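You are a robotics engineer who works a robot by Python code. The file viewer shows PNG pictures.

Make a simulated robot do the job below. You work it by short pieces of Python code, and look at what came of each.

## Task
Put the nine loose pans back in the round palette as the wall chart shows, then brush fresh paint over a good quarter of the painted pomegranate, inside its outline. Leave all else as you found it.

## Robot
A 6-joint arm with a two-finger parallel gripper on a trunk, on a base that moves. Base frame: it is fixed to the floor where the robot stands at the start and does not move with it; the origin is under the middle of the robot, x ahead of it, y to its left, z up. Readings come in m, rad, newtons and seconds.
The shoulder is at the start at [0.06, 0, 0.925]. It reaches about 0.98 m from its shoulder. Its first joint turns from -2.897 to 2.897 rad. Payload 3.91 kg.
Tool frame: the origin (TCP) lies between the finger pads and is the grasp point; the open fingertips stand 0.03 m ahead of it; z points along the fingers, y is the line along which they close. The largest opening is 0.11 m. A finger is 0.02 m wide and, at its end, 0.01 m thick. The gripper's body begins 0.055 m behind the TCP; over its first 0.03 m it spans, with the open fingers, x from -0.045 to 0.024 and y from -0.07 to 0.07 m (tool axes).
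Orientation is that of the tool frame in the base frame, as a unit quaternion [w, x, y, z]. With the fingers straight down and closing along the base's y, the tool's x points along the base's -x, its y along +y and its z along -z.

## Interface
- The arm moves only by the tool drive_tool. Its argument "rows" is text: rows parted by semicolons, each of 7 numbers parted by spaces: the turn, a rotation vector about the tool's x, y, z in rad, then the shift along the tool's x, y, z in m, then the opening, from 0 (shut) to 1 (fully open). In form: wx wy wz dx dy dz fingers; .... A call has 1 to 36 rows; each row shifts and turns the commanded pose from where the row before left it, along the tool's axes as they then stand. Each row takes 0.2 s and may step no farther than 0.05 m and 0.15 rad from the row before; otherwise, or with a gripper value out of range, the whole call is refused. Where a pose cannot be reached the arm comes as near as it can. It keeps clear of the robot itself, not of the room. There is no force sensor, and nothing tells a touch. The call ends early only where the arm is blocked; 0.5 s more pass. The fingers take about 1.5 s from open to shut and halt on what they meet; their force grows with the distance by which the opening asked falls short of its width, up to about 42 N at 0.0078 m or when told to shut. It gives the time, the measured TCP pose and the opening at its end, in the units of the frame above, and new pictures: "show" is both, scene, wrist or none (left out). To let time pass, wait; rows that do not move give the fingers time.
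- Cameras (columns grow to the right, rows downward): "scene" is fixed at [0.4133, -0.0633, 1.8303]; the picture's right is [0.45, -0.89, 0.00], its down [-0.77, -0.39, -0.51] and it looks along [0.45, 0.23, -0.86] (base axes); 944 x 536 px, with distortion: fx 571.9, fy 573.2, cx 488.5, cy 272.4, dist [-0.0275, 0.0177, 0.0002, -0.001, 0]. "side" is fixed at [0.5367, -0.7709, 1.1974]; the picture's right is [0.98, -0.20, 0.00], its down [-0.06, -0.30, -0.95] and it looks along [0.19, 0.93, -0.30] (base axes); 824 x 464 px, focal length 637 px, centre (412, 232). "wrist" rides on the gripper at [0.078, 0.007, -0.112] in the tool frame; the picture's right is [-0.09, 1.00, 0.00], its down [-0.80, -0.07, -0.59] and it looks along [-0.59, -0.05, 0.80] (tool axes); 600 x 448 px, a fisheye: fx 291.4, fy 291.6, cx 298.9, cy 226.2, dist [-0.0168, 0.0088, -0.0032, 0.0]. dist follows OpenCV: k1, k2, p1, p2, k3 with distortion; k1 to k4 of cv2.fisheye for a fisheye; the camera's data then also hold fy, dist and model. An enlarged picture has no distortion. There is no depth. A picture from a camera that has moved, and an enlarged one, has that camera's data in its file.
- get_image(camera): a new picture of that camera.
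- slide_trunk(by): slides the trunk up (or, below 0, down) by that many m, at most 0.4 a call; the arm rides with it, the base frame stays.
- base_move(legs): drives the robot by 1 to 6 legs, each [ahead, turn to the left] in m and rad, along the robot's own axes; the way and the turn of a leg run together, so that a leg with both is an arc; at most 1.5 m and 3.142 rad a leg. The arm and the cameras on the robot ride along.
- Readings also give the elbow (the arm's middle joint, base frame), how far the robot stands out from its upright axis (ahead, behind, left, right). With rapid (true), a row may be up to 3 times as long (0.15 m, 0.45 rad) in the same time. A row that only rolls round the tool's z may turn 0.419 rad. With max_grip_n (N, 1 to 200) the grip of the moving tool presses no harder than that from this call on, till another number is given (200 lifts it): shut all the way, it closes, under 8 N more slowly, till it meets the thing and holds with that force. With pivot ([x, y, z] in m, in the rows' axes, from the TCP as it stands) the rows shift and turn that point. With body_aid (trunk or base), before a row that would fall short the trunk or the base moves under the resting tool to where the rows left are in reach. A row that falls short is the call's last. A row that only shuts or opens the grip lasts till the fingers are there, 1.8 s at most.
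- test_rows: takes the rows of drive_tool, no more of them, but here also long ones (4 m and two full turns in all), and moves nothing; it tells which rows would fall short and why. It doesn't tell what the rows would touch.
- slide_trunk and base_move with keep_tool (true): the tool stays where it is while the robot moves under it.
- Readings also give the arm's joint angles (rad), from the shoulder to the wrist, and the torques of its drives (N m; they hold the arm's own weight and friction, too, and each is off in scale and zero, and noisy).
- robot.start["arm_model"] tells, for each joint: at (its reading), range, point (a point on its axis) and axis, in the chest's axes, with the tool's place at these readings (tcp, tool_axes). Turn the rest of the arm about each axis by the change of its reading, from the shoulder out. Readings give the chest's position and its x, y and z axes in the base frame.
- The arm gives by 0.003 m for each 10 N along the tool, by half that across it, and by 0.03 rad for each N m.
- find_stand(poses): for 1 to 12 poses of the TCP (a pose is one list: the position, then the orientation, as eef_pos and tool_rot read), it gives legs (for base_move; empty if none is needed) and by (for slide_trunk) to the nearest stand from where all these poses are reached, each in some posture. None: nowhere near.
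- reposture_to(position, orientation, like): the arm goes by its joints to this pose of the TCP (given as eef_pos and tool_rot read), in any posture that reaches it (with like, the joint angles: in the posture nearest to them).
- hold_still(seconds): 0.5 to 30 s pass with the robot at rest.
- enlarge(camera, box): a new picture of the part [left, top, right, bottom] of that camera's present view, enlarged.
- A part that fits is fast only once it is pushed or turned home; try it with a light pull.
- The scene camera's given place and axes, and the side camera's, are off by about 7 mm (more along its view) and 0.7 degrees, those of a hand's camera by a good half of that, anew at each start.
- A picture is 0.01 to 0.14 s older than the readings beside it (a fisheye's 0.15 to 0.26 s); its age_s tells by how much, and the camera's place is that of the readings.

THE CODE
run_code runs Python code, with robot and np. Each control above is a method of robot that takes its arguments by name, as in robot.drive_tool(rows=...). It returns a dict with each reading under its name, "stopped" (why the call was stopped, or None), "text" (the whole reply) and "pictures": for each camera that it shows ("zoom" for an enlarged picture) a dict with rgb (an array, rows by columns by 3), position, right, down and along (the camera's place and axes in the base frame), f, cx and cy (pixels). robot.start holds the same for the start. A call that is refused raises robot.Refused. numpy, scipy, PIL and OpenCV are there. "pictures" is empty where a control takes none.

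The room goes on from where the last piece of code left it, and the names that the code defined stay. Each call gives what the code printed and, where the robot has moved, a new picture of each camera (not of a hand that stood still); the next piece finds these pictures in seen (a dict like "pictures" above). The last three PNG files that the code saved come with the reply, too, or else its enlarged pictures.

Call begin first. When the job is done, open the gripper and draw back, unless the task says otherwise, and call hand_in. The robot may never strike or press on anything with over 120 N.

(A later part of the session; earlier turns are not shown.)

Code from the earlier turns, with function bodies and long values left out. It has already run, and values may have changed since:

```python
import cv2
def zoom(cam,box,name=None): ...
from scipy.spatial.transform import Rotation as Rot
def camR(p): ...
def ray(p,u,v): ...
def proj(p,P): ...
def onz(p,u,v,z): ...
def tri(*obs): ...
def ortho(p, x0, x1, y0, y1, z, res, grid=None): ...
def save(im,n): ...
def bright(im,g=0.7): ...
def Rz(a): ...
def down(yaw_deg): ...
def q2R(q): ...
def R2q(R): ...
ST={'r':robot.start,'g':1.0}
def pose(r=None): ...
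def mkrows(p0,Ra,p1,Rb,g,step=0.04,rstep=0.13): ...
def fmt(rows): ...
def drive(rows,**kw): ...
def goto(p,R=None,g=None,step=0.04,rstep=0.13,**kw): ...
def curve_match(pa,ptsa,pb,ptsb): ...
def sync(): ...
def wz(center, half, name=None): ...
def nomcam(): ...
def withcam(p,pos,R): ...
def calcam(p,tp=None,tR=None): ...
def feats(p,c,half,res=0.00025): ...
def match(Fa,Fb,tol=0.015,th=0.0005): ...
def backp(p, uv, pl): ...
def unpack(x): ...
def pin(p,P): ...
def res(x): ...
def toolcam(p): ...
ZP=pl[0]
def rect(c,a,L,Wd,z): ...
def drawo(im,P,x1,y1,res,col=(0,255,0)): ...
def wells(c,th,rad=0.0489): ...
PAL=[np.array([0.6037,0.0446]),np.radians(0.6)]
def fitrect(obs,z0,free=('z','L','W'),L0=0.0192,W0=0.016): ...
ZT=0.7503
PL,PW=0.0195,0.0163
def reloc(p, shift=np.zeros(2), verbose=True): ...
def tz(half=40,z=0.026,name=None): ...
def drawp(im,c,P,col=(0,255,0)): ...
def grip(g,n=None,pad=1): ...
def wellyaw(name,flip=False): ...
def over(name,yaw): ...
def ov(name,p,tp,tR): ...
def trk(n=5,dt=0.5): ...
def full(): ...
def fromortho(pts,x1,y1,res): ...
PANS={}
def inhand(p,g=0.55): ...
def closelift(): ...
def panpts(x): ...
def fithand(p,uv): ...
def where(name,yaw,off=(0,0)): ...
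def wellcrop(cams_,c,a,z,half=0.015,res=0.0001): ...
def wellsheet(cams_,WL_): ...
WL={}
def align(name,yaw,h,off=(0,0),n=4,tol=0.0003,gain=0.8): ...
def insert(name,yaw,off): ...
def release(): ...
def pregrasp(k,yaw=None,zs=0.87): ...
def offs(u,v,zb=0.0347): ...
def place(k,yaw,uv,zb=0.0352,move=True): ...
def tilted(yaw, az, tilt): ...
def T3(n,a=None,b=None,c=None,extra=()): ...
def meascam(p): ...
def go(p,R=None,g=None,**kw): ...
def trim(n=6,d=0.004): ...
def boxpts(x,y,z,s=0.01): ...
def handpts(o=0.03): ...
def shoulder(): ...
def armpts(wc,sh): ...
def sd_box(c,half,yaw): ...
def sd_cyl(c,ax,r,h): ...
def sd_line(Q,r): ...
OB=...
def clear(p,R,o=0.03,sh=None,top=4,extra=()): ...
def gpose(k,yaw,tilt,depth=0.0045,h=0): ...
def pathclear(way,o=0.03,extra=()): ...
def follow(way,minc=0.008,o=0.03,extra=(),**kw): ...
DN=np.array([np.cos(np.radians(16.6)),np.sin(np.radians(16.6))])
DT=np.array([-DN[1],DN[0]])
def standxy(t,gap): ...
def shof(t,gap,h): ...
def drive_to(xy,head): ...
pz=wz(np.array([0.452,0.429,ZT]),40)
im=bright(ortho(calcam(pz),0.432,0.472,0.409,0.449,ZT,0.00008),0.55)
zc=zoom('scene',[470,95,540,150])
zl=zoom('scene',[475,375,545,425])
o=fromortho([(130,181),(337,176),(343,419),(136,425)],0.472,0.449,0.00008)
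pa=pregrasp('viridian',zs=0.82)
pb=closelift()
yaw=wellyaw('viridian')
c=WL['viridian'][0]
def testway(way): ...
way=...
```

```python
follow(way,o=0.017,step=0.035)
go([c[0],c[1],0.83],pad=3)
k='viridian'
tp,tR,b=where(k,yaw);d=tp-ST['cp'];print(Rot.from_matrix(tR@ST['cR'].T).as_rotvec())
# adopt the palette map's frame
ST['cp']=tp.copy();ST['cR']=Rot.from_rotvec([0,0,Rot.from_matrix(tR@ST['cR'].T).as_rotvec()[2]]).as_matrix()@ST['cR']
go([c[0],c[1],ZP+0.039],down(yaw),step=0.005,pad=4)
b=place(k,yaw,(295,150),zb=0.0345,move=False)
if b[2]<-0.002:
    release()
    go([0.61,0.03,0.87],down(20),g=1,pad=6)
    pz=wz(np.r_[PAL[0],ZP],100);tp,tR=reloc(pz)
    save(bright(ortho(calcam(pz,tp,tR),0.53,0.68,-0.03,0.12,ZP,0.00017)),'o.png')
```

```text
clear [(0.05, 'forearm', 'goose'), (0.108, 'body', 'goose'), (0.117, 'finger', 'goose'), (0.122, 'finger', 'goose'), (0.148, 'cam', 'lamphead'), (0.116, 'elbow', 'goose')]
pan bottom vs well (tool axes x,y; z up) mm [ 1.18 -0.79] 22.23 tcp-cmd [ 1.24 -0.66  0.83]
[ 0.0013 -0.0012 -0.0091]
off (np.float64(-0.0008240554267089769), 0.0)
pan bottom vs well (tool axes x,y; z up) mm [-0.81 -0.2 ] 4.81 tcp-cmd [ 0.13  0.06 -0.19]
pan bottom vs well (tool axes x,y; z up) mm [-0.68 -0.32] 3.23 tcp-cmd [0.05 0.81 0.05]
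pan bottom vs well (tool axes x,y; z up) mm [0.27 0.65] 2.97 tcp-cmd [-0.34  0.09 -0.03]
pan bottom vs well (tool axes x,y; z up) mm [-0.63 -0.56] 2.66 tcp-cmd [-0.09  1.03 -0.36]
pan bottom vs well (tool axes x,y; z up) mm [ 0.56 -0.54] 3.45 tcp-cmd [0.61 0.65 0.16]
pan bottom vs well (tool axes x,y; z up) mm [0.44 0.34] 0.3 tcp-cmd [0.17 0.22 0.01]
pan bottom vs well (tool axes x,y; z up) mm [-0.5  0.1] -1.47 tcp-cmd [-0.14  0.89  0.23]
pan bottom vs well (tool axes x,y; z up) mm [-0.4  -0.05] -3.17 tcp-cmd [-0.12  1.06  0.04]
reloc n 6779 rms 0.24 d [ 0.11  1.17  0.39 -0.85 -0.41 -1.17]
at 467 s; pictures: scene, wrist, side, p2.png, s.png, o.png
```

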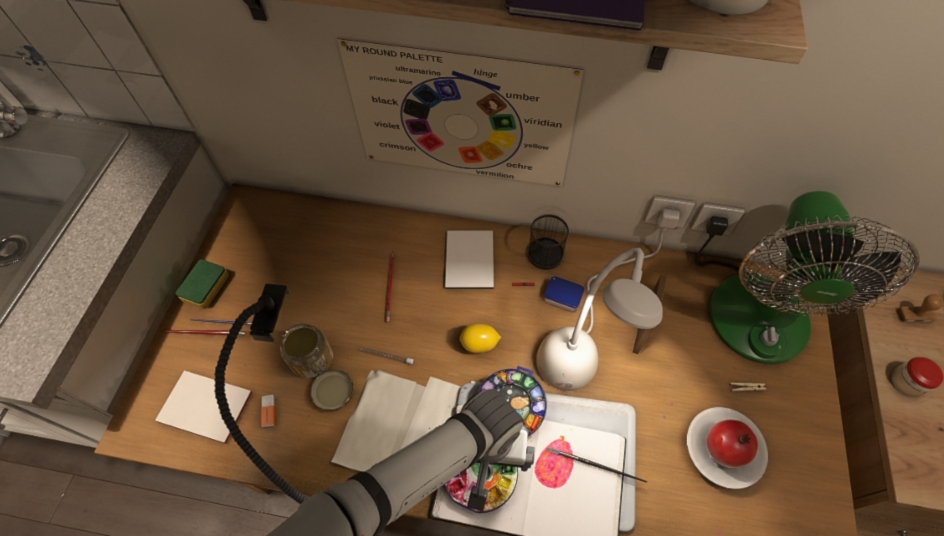

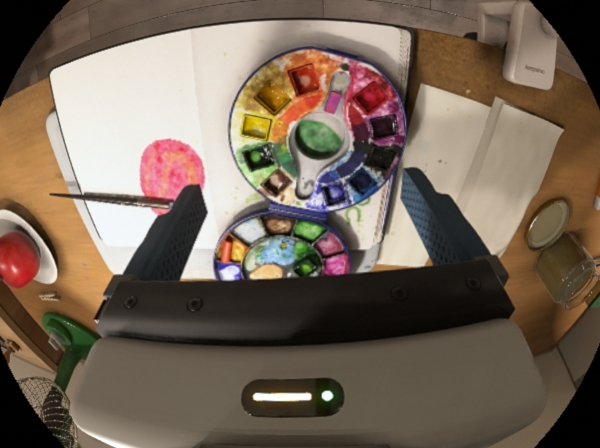

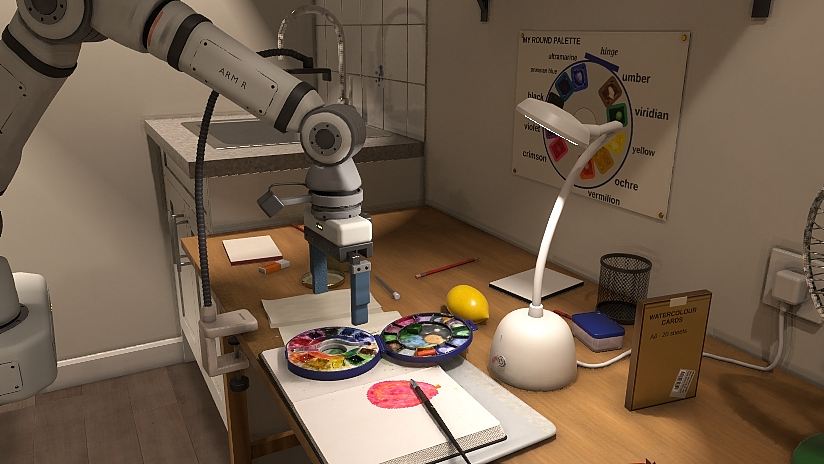

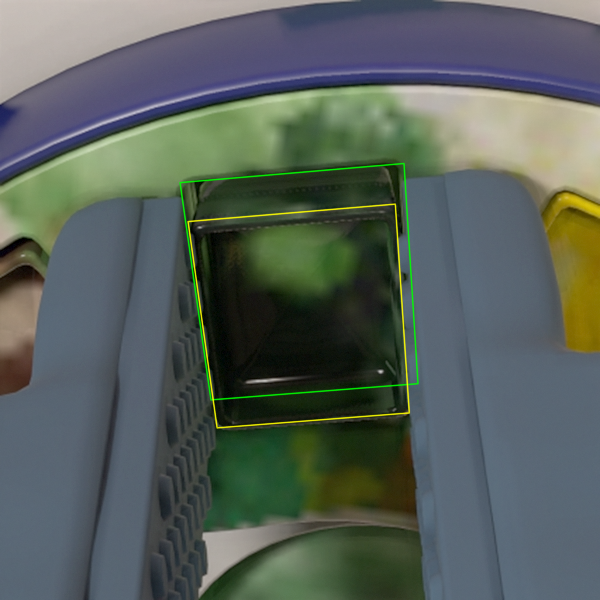

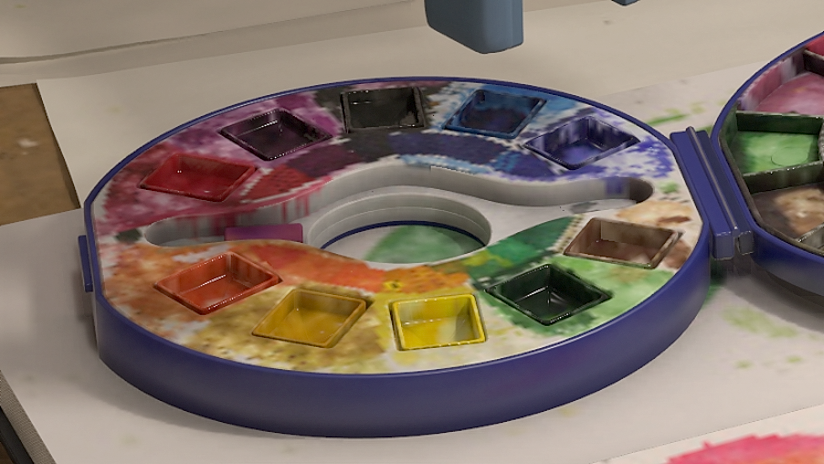

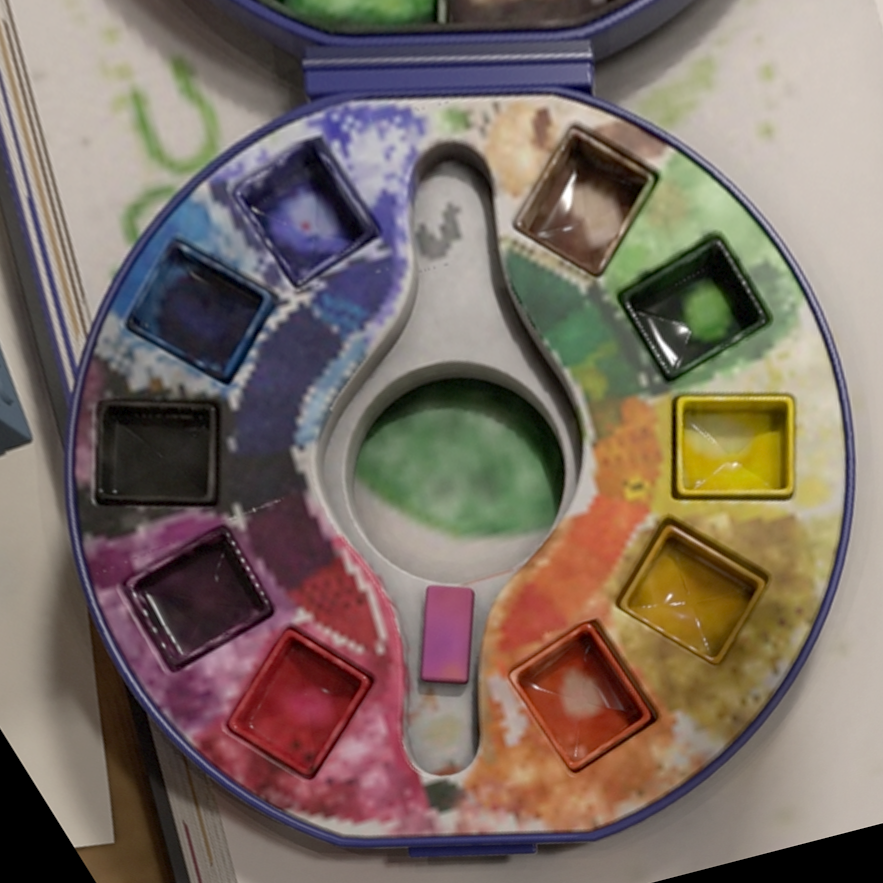

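```python
follow([([0.58,0.0,1.0],down(20)),([0.44,0.03,1.18],down(10)),([0.35,0.15,1.23],down(10))],o=0.11)
drive_to(standxy(-0.27,0.36),np.radians(16.6))
trim()
```

```text
clear [(0.11, 'elbow', 'goose'), (0.148, 'body', 'lamphead'), (0.142, 'finger', 'goose')]
[[0, np.float64(-1.4387740411159426)], [np.float64(0.49655825327954206), 0], [0, np.float64(1.4124986969470008)]]
None time: 481.6
eef_pos: [0.5646, -0.3044, 1.229]
tool_rot: [0.0, -0.077, 0.997, 0.0]
opening: 0.1099
joint angles: [0.651, -0.204, 0.0, 1.576, -0.002, 1.77, -0.517]
joint torques: [-0.45, -5.96, 0.28, -7.31, 0.07, 0.02, -0.08]
elbow: [0.2321, -0.1787, 1.3246]
trunk travel left (down, up): [-0.35, 0.26]
robot x, y, heading: [0.2157, -0.2112, 0.29]
stands out: [0.362, 0.26, 0.263, 0.263]
chest position: [0.2161, -0.2117, 0.9245]
chest axes: [[0.9583, 0.2858, -0.0001], [-0.2858, 0.9583, 0.0002], [0.0001, -0.0001, 1.0]]
trim [-0.7  0.8  0.3  0.   0.   0. ]
at 485 s; pictures: scene, wrist, side
```

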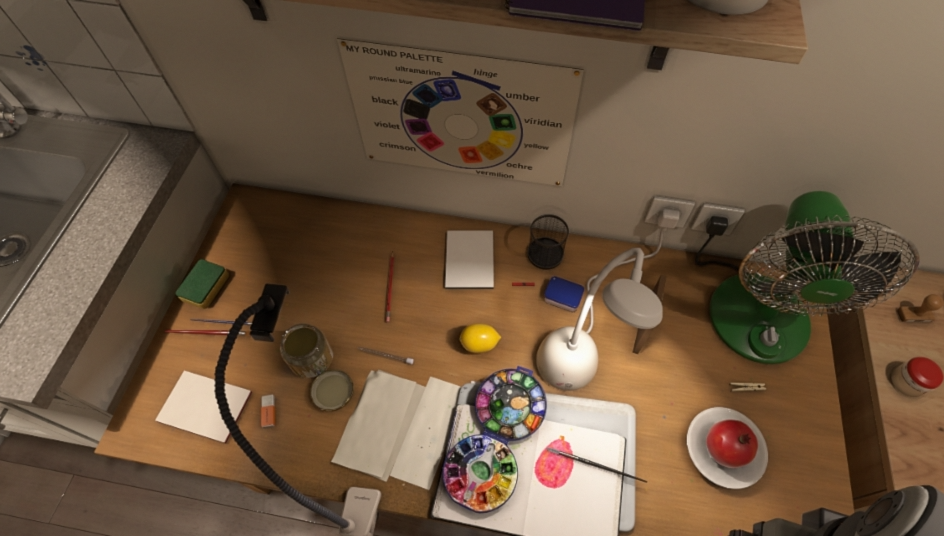

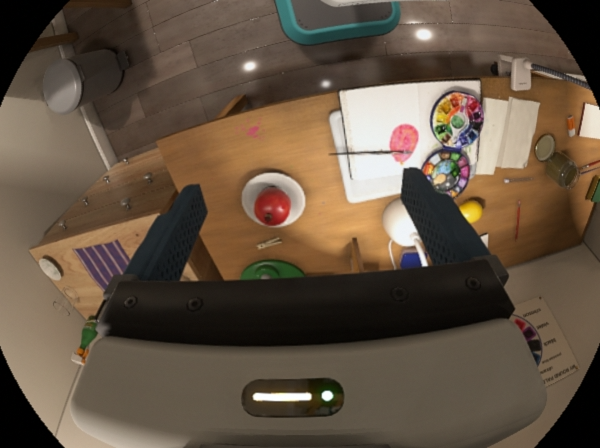

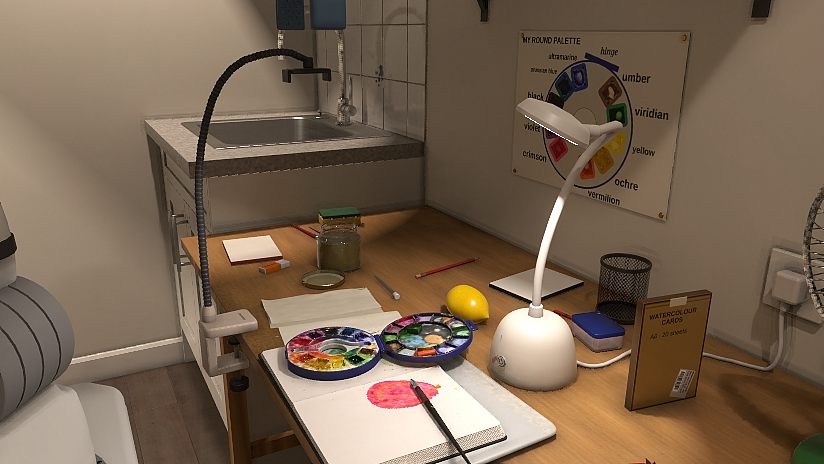

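```python
follow([([0.60,-0.1,1.0],down(15)),([0.603,0.045,0.86],down(15))],o=0.11,pad=3)
SV=[];dl=[]
for yaw in (15,105,195,-75):
    if yaw==-75: go([0.603,0.045,0.85],down(60))
    go([0.603,0.045,0.85],down(yaw),pad=3)
    pz=wz(np.r_[PAL[0],ZP],100);tp,tR=reloc(pz);SV.append(calcam(pz,tp,tR))
    dl.append(np.r_[tp-ST['cp'],Rot.from_matrix(tR@ST['cR'].T).as_rotvec()])
m=np.mean(dl,0);ST['cp']=ST['cp']+m[:3];ST['cR']=Rot.from_rotvec(m[3:]).as_matrix()@ST['cR']
# rim height by plane sweep
t=np.arange(-0.015,0.015,0.0001)+0.00005;A,B=np.meshgrid(-t,-t,indexing='ij')
ring=(np.maximum(np.abs(A)-PL/2,np.abs(B)-PW/2)<0.0002)&(np.maximum(np.abs(A)-PL/2,np.abs(B)-PW/2)>-0.0016)
from scipy.ndimage import gaussian_filter as gf
for k,(c,a) in WL.items():
    zs=np.arange(-0.001,0.0035,0.0002);sc=[]
    for dz in zs:
        st=np.log(wellcrop(SV,c,a,ZP+dz).clip(0).mean(-1)+10);st=gf(st,(0,1,1))-gf(st,(0,5,5))
        X=st[:,ring];X=(X-X.mean(1,keepdims=True))/X.std(1,keepdims=True);sc.append((X.mean(0)**2).mean())
    print(k,'rim above top mm',round(zs[np.argmax(sc)]*1000,1),round(max(sc),2))
BV=[]
for pos,yaw in [([0.70,-0.11,0.87],-80),([0.705,-0.12,0.87],10),([0.69,-0.12,0.87],100)]:
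    follow([(pos,down(yaw))],o=0.11,pad=3)
    BV.append(calcam(wz(np.array([0.695,-0.125,0.76]),125)))
save(np.hstack([b['rgb'] for b in BV]),'b.png')
```

```text
clear [(0.144, 'body', 'lamphead'), (0.13, 'finger', 'clamp')]
reloc n 6324 rms 0.29 d [  0.66  -0.55   0.73  -2.6   -2.43 -10.68]
reloc n 6760 rms 0.27 d [ 1.7  -0.14 -0.33  1.15  0.56 -8.93]
reloc n 6623 rms 0.26 d [ 0.96 -0.04  0.2  -5.    0.94 -9.59]
reloc n 6004 rms 0.27 d [  1.62   0.18  -0.44  -5.39  -0.93 -16.57]
ultra rim above top mm 0.0 0.75
prussian rim above top mm 0.0 0.78
black rim above top mm 0.0 0.76
violet rim above top mm 0.0 0.77
crimson rim above top mm 0.0 0.9
verm rim above top mm 0.0 0.87
ochre rim above top mm 0.0 0.89
yellow rim above top mm 0.0 0.91
viridian rim above top mm 0.0 0.8
umber rim above top mm 0.0 0.86
clear [(0.037, 'wrist', 'lamphead')]
clear [(0.035, 'wrist', 'lamphead')]
clear [(0.035, 'wrist', 'lamphead')]
at 514 s; pictures: scene, wrist, side, b.png
```

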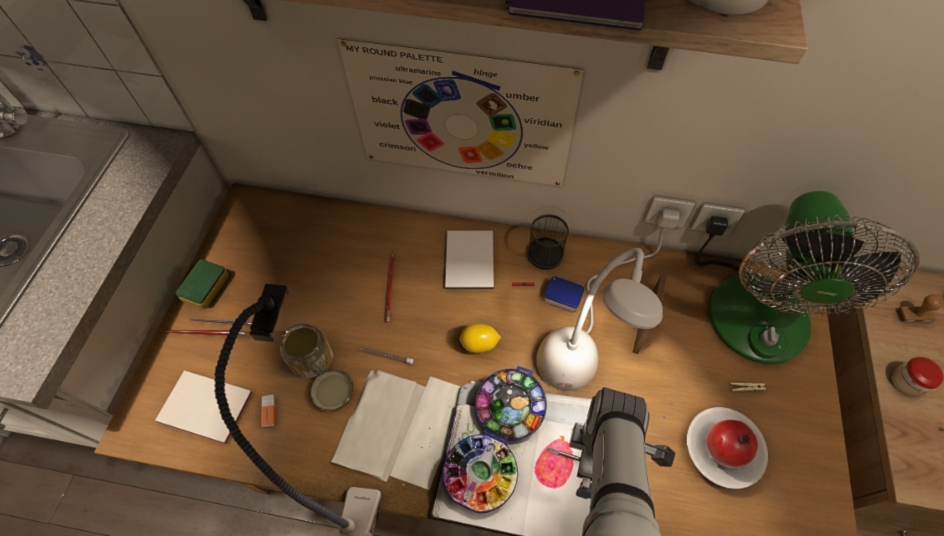

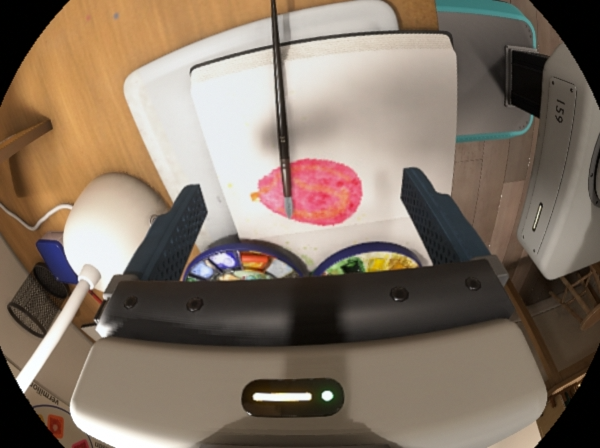

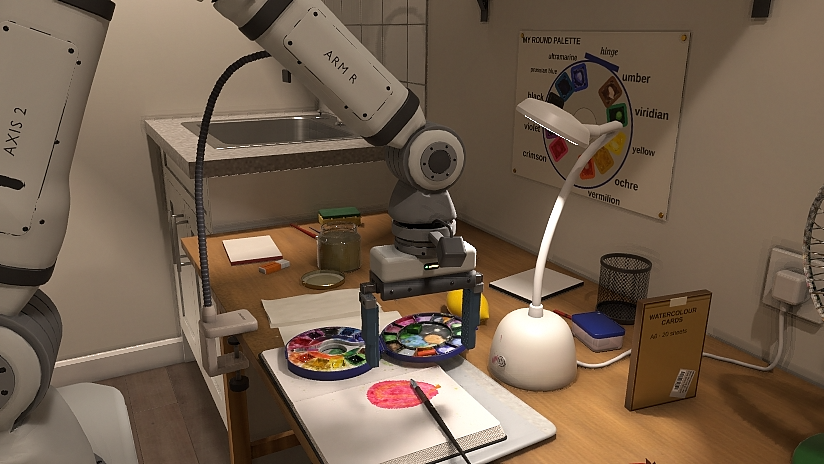

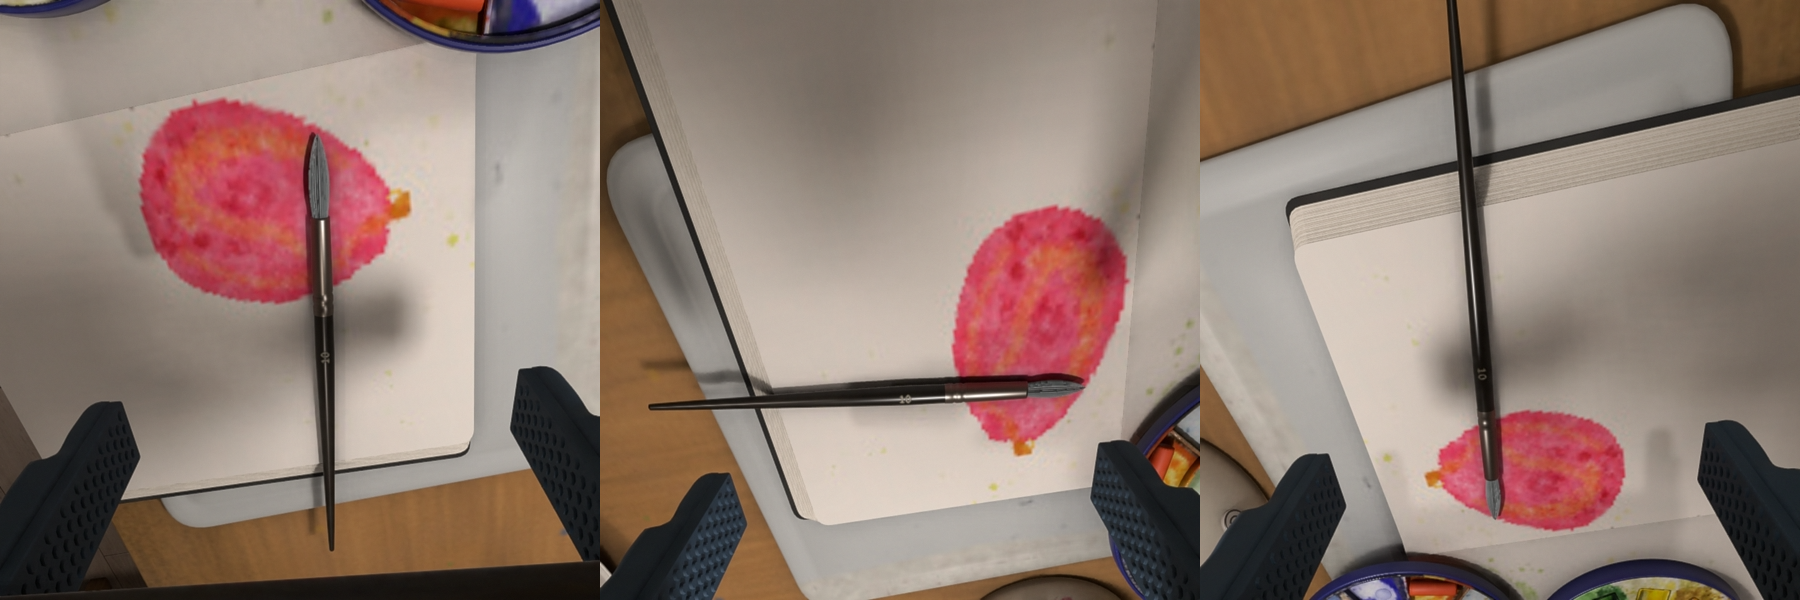

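```python
def T(n,*pts):
    o=[(BV[i],p[0]-600*i,p[1]) for i,p in enumerate(pts) if p];r=tri(*o);print(n,r);return r[0]
Btip=T('tip',(317,135),(1084,386),(1497,519))
Bfer=T('ferrule front',(320,218),(1029,391),(1493,479))
Bf2=T('ferrule back',(323,316),(946,397),(1486,413))
Blab=T('label',(326,358),(905,399),(1482,374))
Btail=T('tail',(332,551),(649,407),None)
T('stem',(401,204),(1022,448),(1432,479));T('ydot',(452,240),(993,487),(1387,457));T('red spot',(203,241),(1017,271),(1580,438))
# page plane by correlation
best=[]
for z in np.arange(0.755,0.765,0.0003):
    I=[ortho(b,0.635,0.685,-0.10,-0.045,z,0.0003).astype(float)[...,1] for b in BV]
    I=[gf(i,1)-gf(i,8) for i in I];best.append((sum(np.corrcoef(I[i].ravel(),I[j].ravel())[0,1] for i,j in [(0,1),(0,2),(1,2)]),z))
print(max(best));ZPG=max(best)[1]
im=ortho(BV[0],0.61,0.75,-0.25,-0.01,ZPG,0.0002,0.02);save(im,'o.png')
```

```text
tip (array([ 0.6936, -0.0466,  0.7652]), array([0.0008, 0.0005, 0.0007]))
ferrule front (array([ 0.6968, -0.0709,  0.7674]), array([0.0007, 0.0004, 0.0004]))
ferrule back (array([ 0.7014, -0.1056,  0.7698]), array([0.0002, 0.0003, 0.0002]))
label (array([ 0.7039, -0.1229,  0.7699]), array([0.0005, 0.0006, 0.0004]))
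tail (array([ 0.718 , -0.2354,  0.7656]), array([0.0004, 0.0004]))
stem (array([ 0.7263, -0.0654,  0.761 ]), array([0.0003, 0.0008, 0.0006]))
ydot (array([ 0.7476, -0.0758,  0.7615]), array([0.0001, 0.0004, 0.0003]))
red spot (array([ 0.654 , -0.085 ,  0.7505]), array([0.0019, 0.0032, 0.0026]))
(np.float64(2.7083348785379675), np.float64(0.7609999999999993))
at 514 s; pictures: o.png
```

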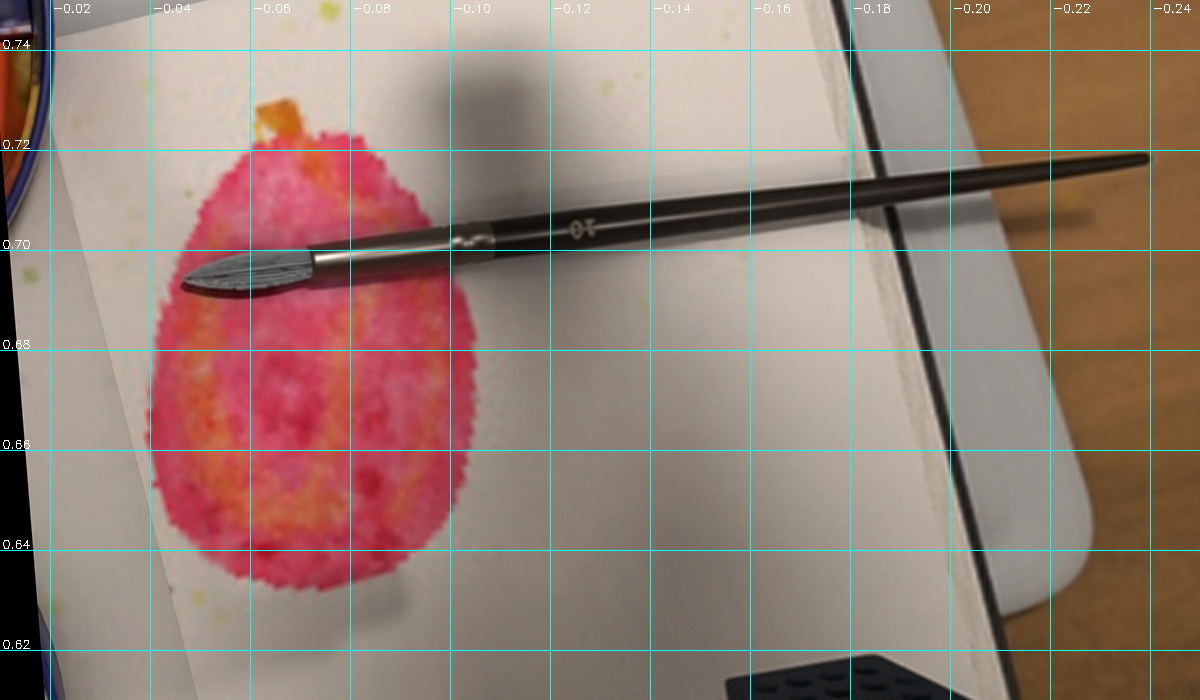

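```python
ub=(Btip-Btail);ub[2]=0;ub/=np.linalg.norm(ub);baz=np.degrees(np.arctan2(ub[1],ub[0]));print(baz)
G=np.r_[(Btip-ub*0.078)[:2],0.7912];RG=down(baz-180)
go([0.66,-0.13,0.87],g=0.25)
follow([([0.66,-0.13,0.87],down(10)),([0.68,-0.125,0.86],RG),(G+[0,0,0.03],RG)],o=0.03,pad=2)
print(ST['r']['opening'])
go(G+[0,0,0.008],step=0.008,pad=2)
p1=tz(60);im=bright(p1['rgb']).copy();drawp(im,calcam(p1),np.array([Btip,Btail]))
go(G,step=0.003,pad=3)
p2=tz(60);im2=bright(p2['rgb']).copy();drawp(im2,calcam(p2),np.array([Btip,Btail]))
save(np.hstack([im,im2]),'p.png');s=zoom('side',[370,350,500,450]);save(s['rgb'],'s.png')
```

```text
97.36528867837333
clear [(0.079, 'wrist', 'lamphead'), (0.062, 'wrist', 'lamphead'), (0.059, 'wrist', 'lamphead')]
0.0274
at 526 s; pictures: scene, wrist, side, p.png, s.png
```

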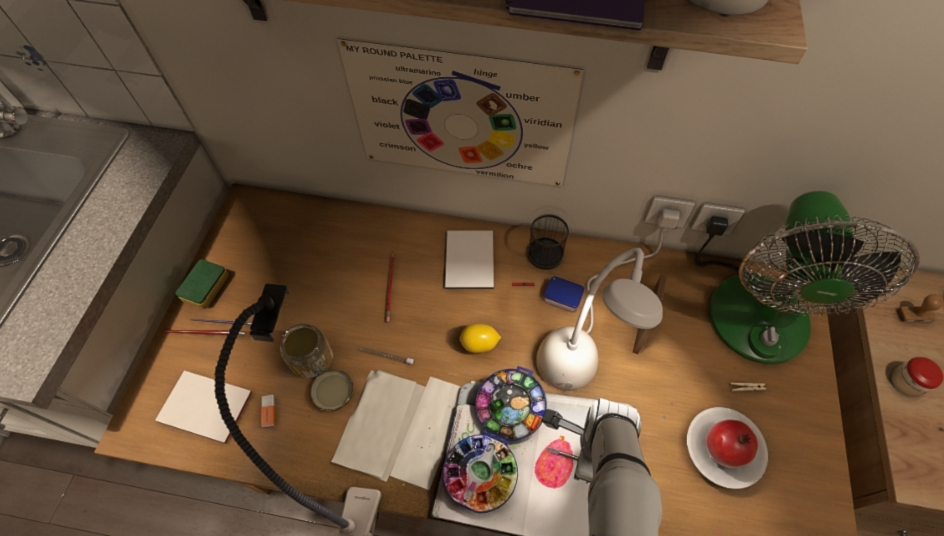

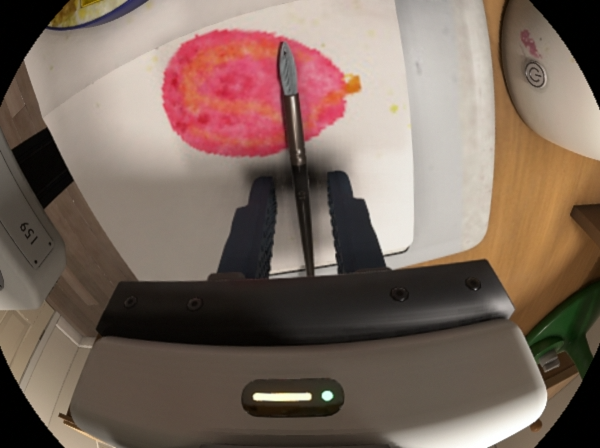

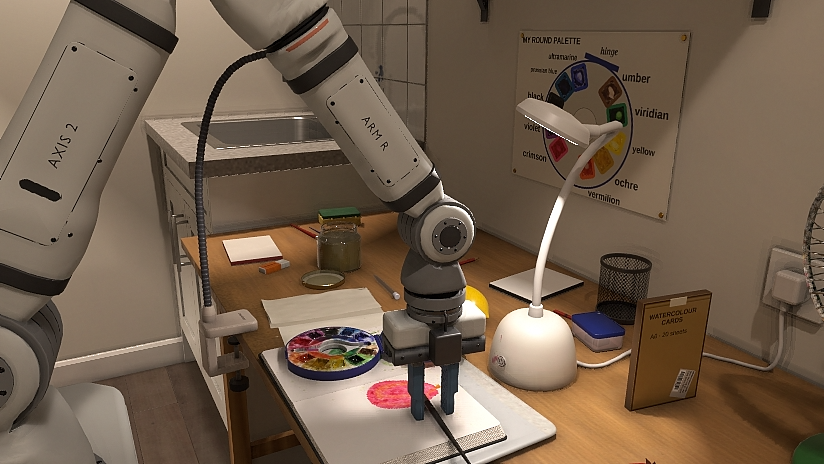

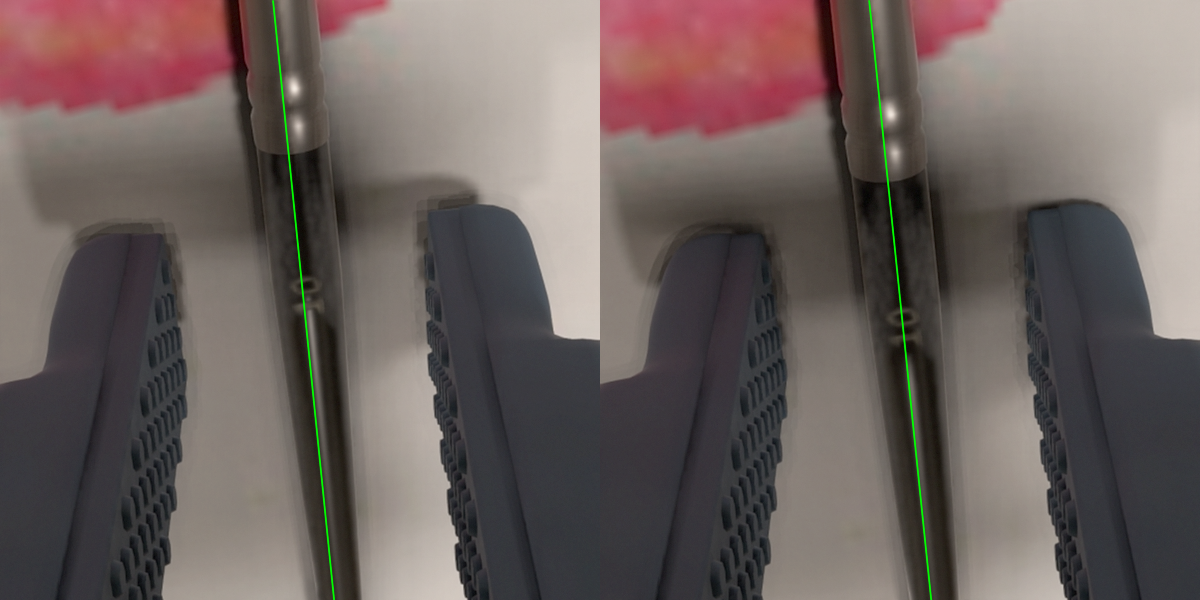

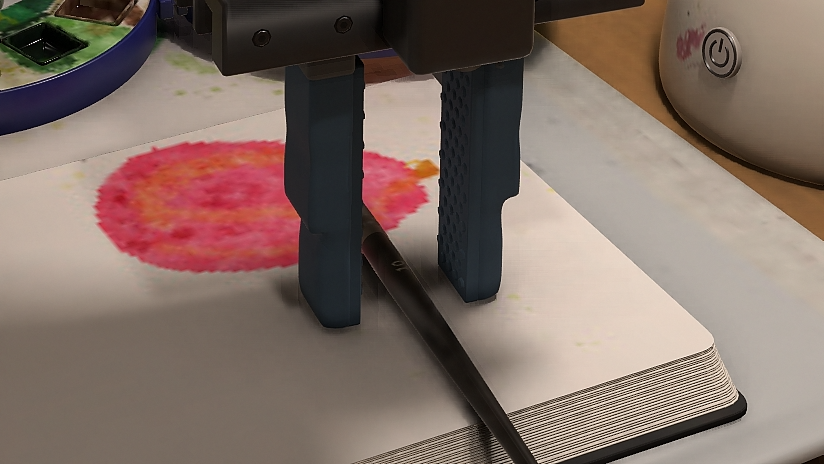

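```python
G=G-[0,0,0.0007]
go(G,pad=2)
print(grip(0,20,pad=2))
def bz(half=50):
    tp,tR=pose();return wz(tp+tR@[0.062,0,0.026],half)
b0=bz()
go(G+[0,0,0.01],step=0.004);go(G+[0,0,0.05],step=0.02,pad=3)
print(ST['r']['opening'])
b1=bz()
save(np.hstack([b0['rgb'],b1['rgb']]),'p.png')
s=zoom('side',[360,300,520,450]);save(s['rgb'],'s.png')
```

```text
0.0064
0.0064
at 531 s; pictures: scene, wrist, side, p.png, s.png
```

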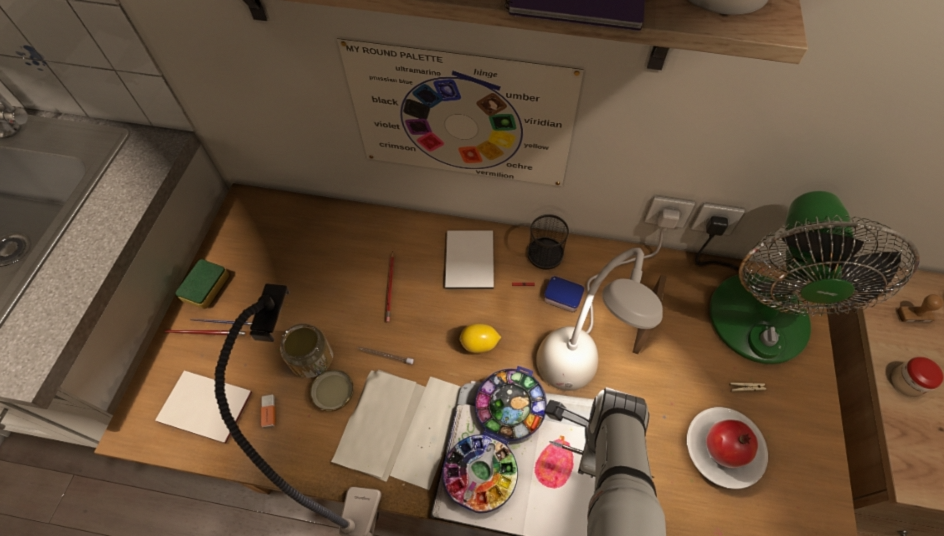

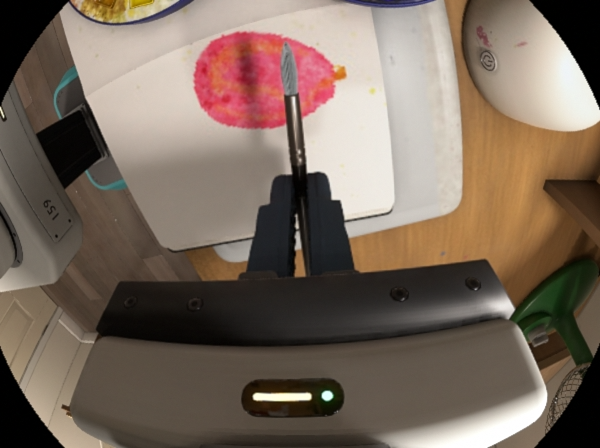

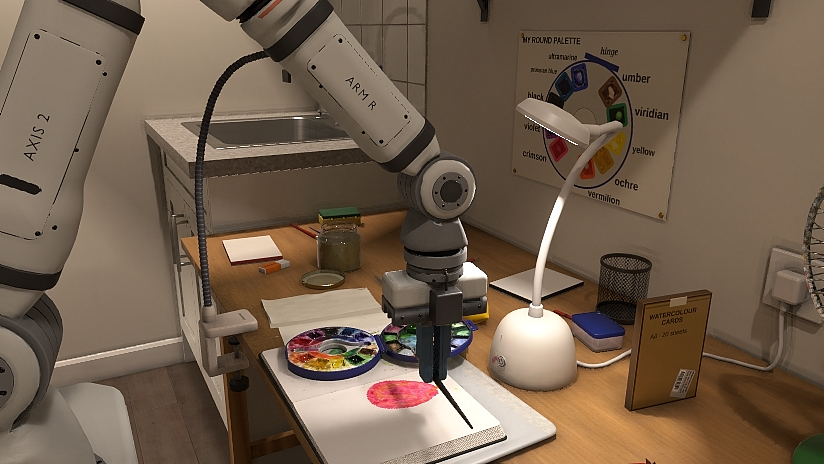

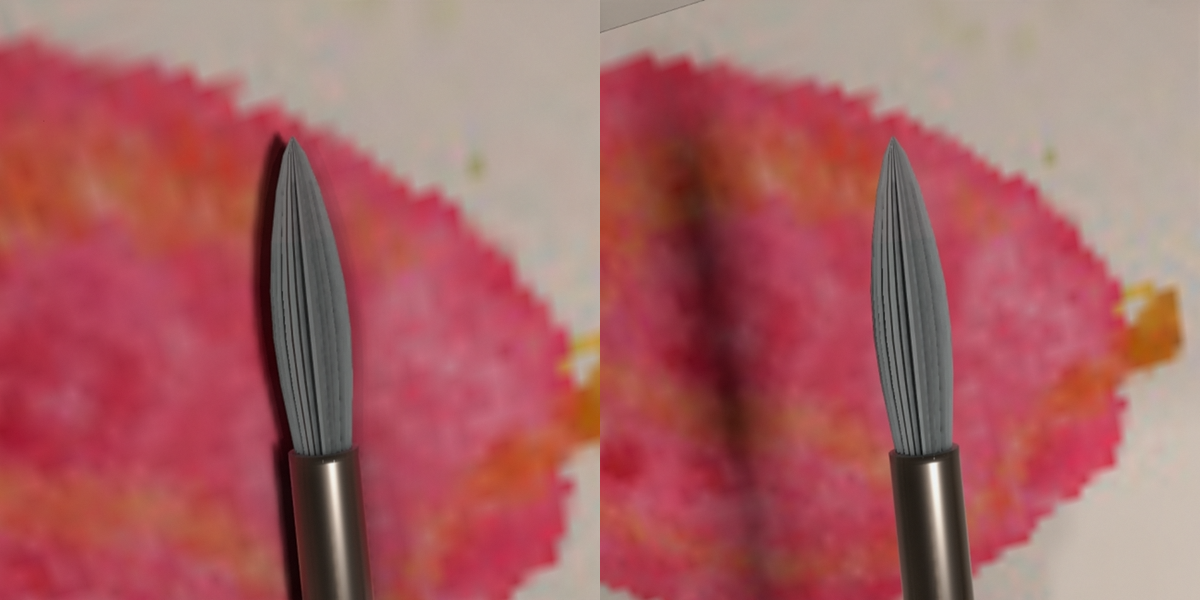

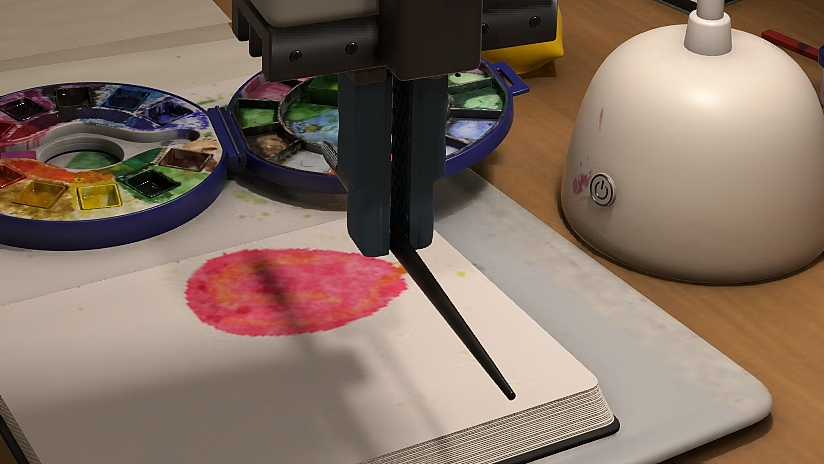

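```python
BT=onz(toolcam(b1),293,138,0.0253);print(BT,onz(toolcam(b1),324,453,0.0250))
XB=[('brush',np.array([[x,0,0.025] for x in np.linspace(-0.112,0.05,12)]),0.004)]
def bpose(tip,psi,beta):
    R=tilted(psi,psi,beta);return np.array(tip,float)-R@BT,R
# reference of the painting from the wrist
SURV=(np.array([0.625,-0.075,0.86]),down(-82))
follow([SURV],o=0.007,extra=XB,pad=3)
refW=calcam(wz(np.array([0.677,-0.072,ZPG]),70))
way=[([0.61,-0.12,0.88],down(10)),([0.61,-0.10,0.89],down(110)),bpose([0.66,0.10,0.87],115,50),bpose([0.68,0.30,0.88],115,55),bpose([0.66,0.41,0.87],115,55),bpose([0.65,0.448,0.86],115,55),bpose([0.65,0.448,0.79],115,55)]
print(pathclear(way,0.007,XB));print(testway(way))
save(refW['rgb'],'p.png')
```

```text
[0.0777 0.0004 0.0253] [0.0525 0.0003 0.025 ]
clear [(0.049, 'wrist', 'lamphead')]
[(0.109, 'brush', 'lampbase'), (0.104, 'brush', 'lampbase'), (0.033, 'wrist', 'lamphead'), (0.033, 'wrist', 'lamphead'), (0.059, 'brush', 'jar'), (0.041, 'wrist', 'holder'), (-0.021, 'brush', 'jar')]
every row is in reach
at 533 s; pictures: scene, wrist, side, p.png
```

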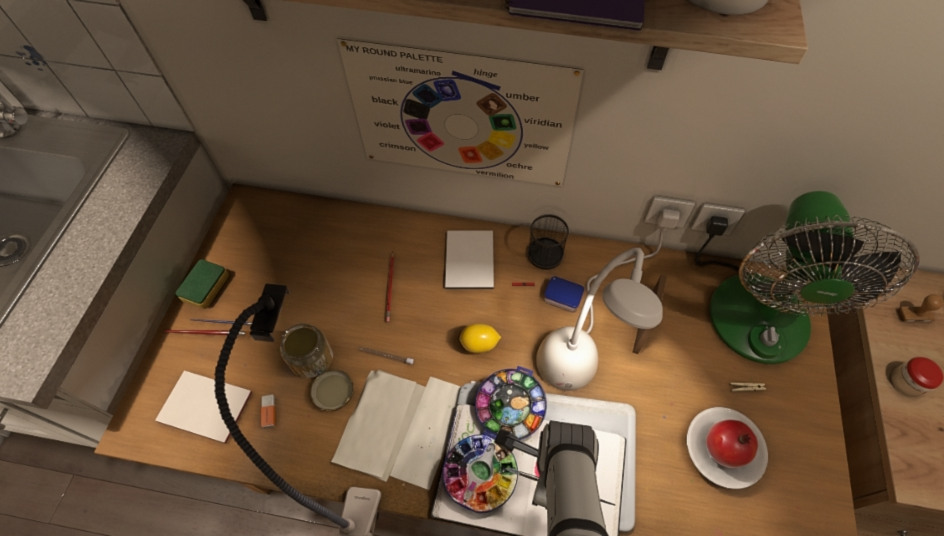

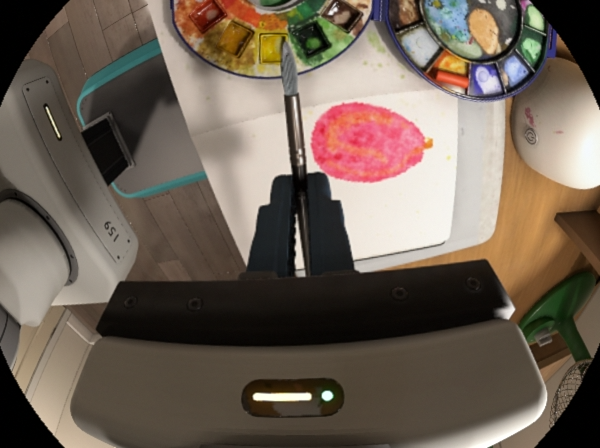

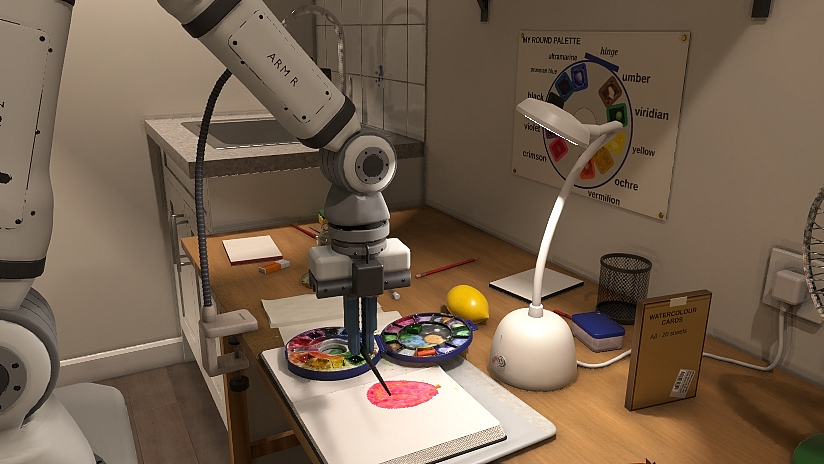

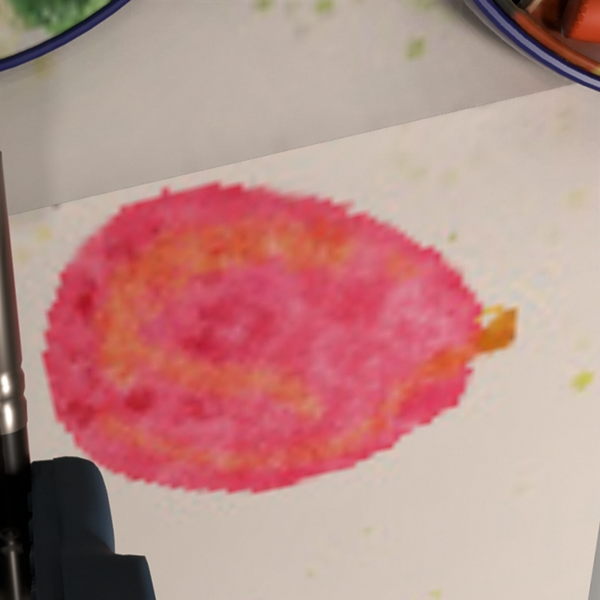

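```python
way=[([0.60,-0.10,0.88],down(10)),([0.59,-0.02,0.88],down(115)),bpose([0.61,0.16,0.85],120,50),bpose([0.67,0.30,0.86],122,55),bpose([0.67,0.39,0.865],122,55)]
print(testway(way+[bpose([0.65,0.448,0.86],122,55),bpose([0.65,0.448,0.785],122,55)]))
follow(way,o=0.007,extra=XB,minc=0.04,step=0.03,pad=2)
print(pathclear([bpose([0.65,0.448,0.86],122,55)],0.007,XB))
J1=calcam(wz(np.array([0.65,0.448,0.81]),90))
refS=zoom('scene',[510,420,600,500]);refD=zoom('side',[355,368,455,420])
js=zoom('scene',[270,315,360,385]);jd=zoom('side',[300,205,380,285])
save(bright(J1['rgb']),'p.png');save(bright(np.vstack([js['rgb'][:, :800],jd['rgb'][:, :800]]) if js['rgb'].shape[1]>=800 and jd['rgb'].shape[1]>=800 else jd['rgb']),'s.png');save(bright(js['rgb']),'s2.png')
```

```text
every row is in reach
clear [(0.109, 'brush', 'lampbase'), (0.106, 'brush', 'lampbase'), (0.102, 'wrist', 'lamphead'), (0.097, 'brush', 'holder'), (0.054, 'brush', 'jar')]
[(0.046, 'wrist', 'holder')]
at 545 s; pictures: scene, wrist, side, p.png, s.png, s2.png
```

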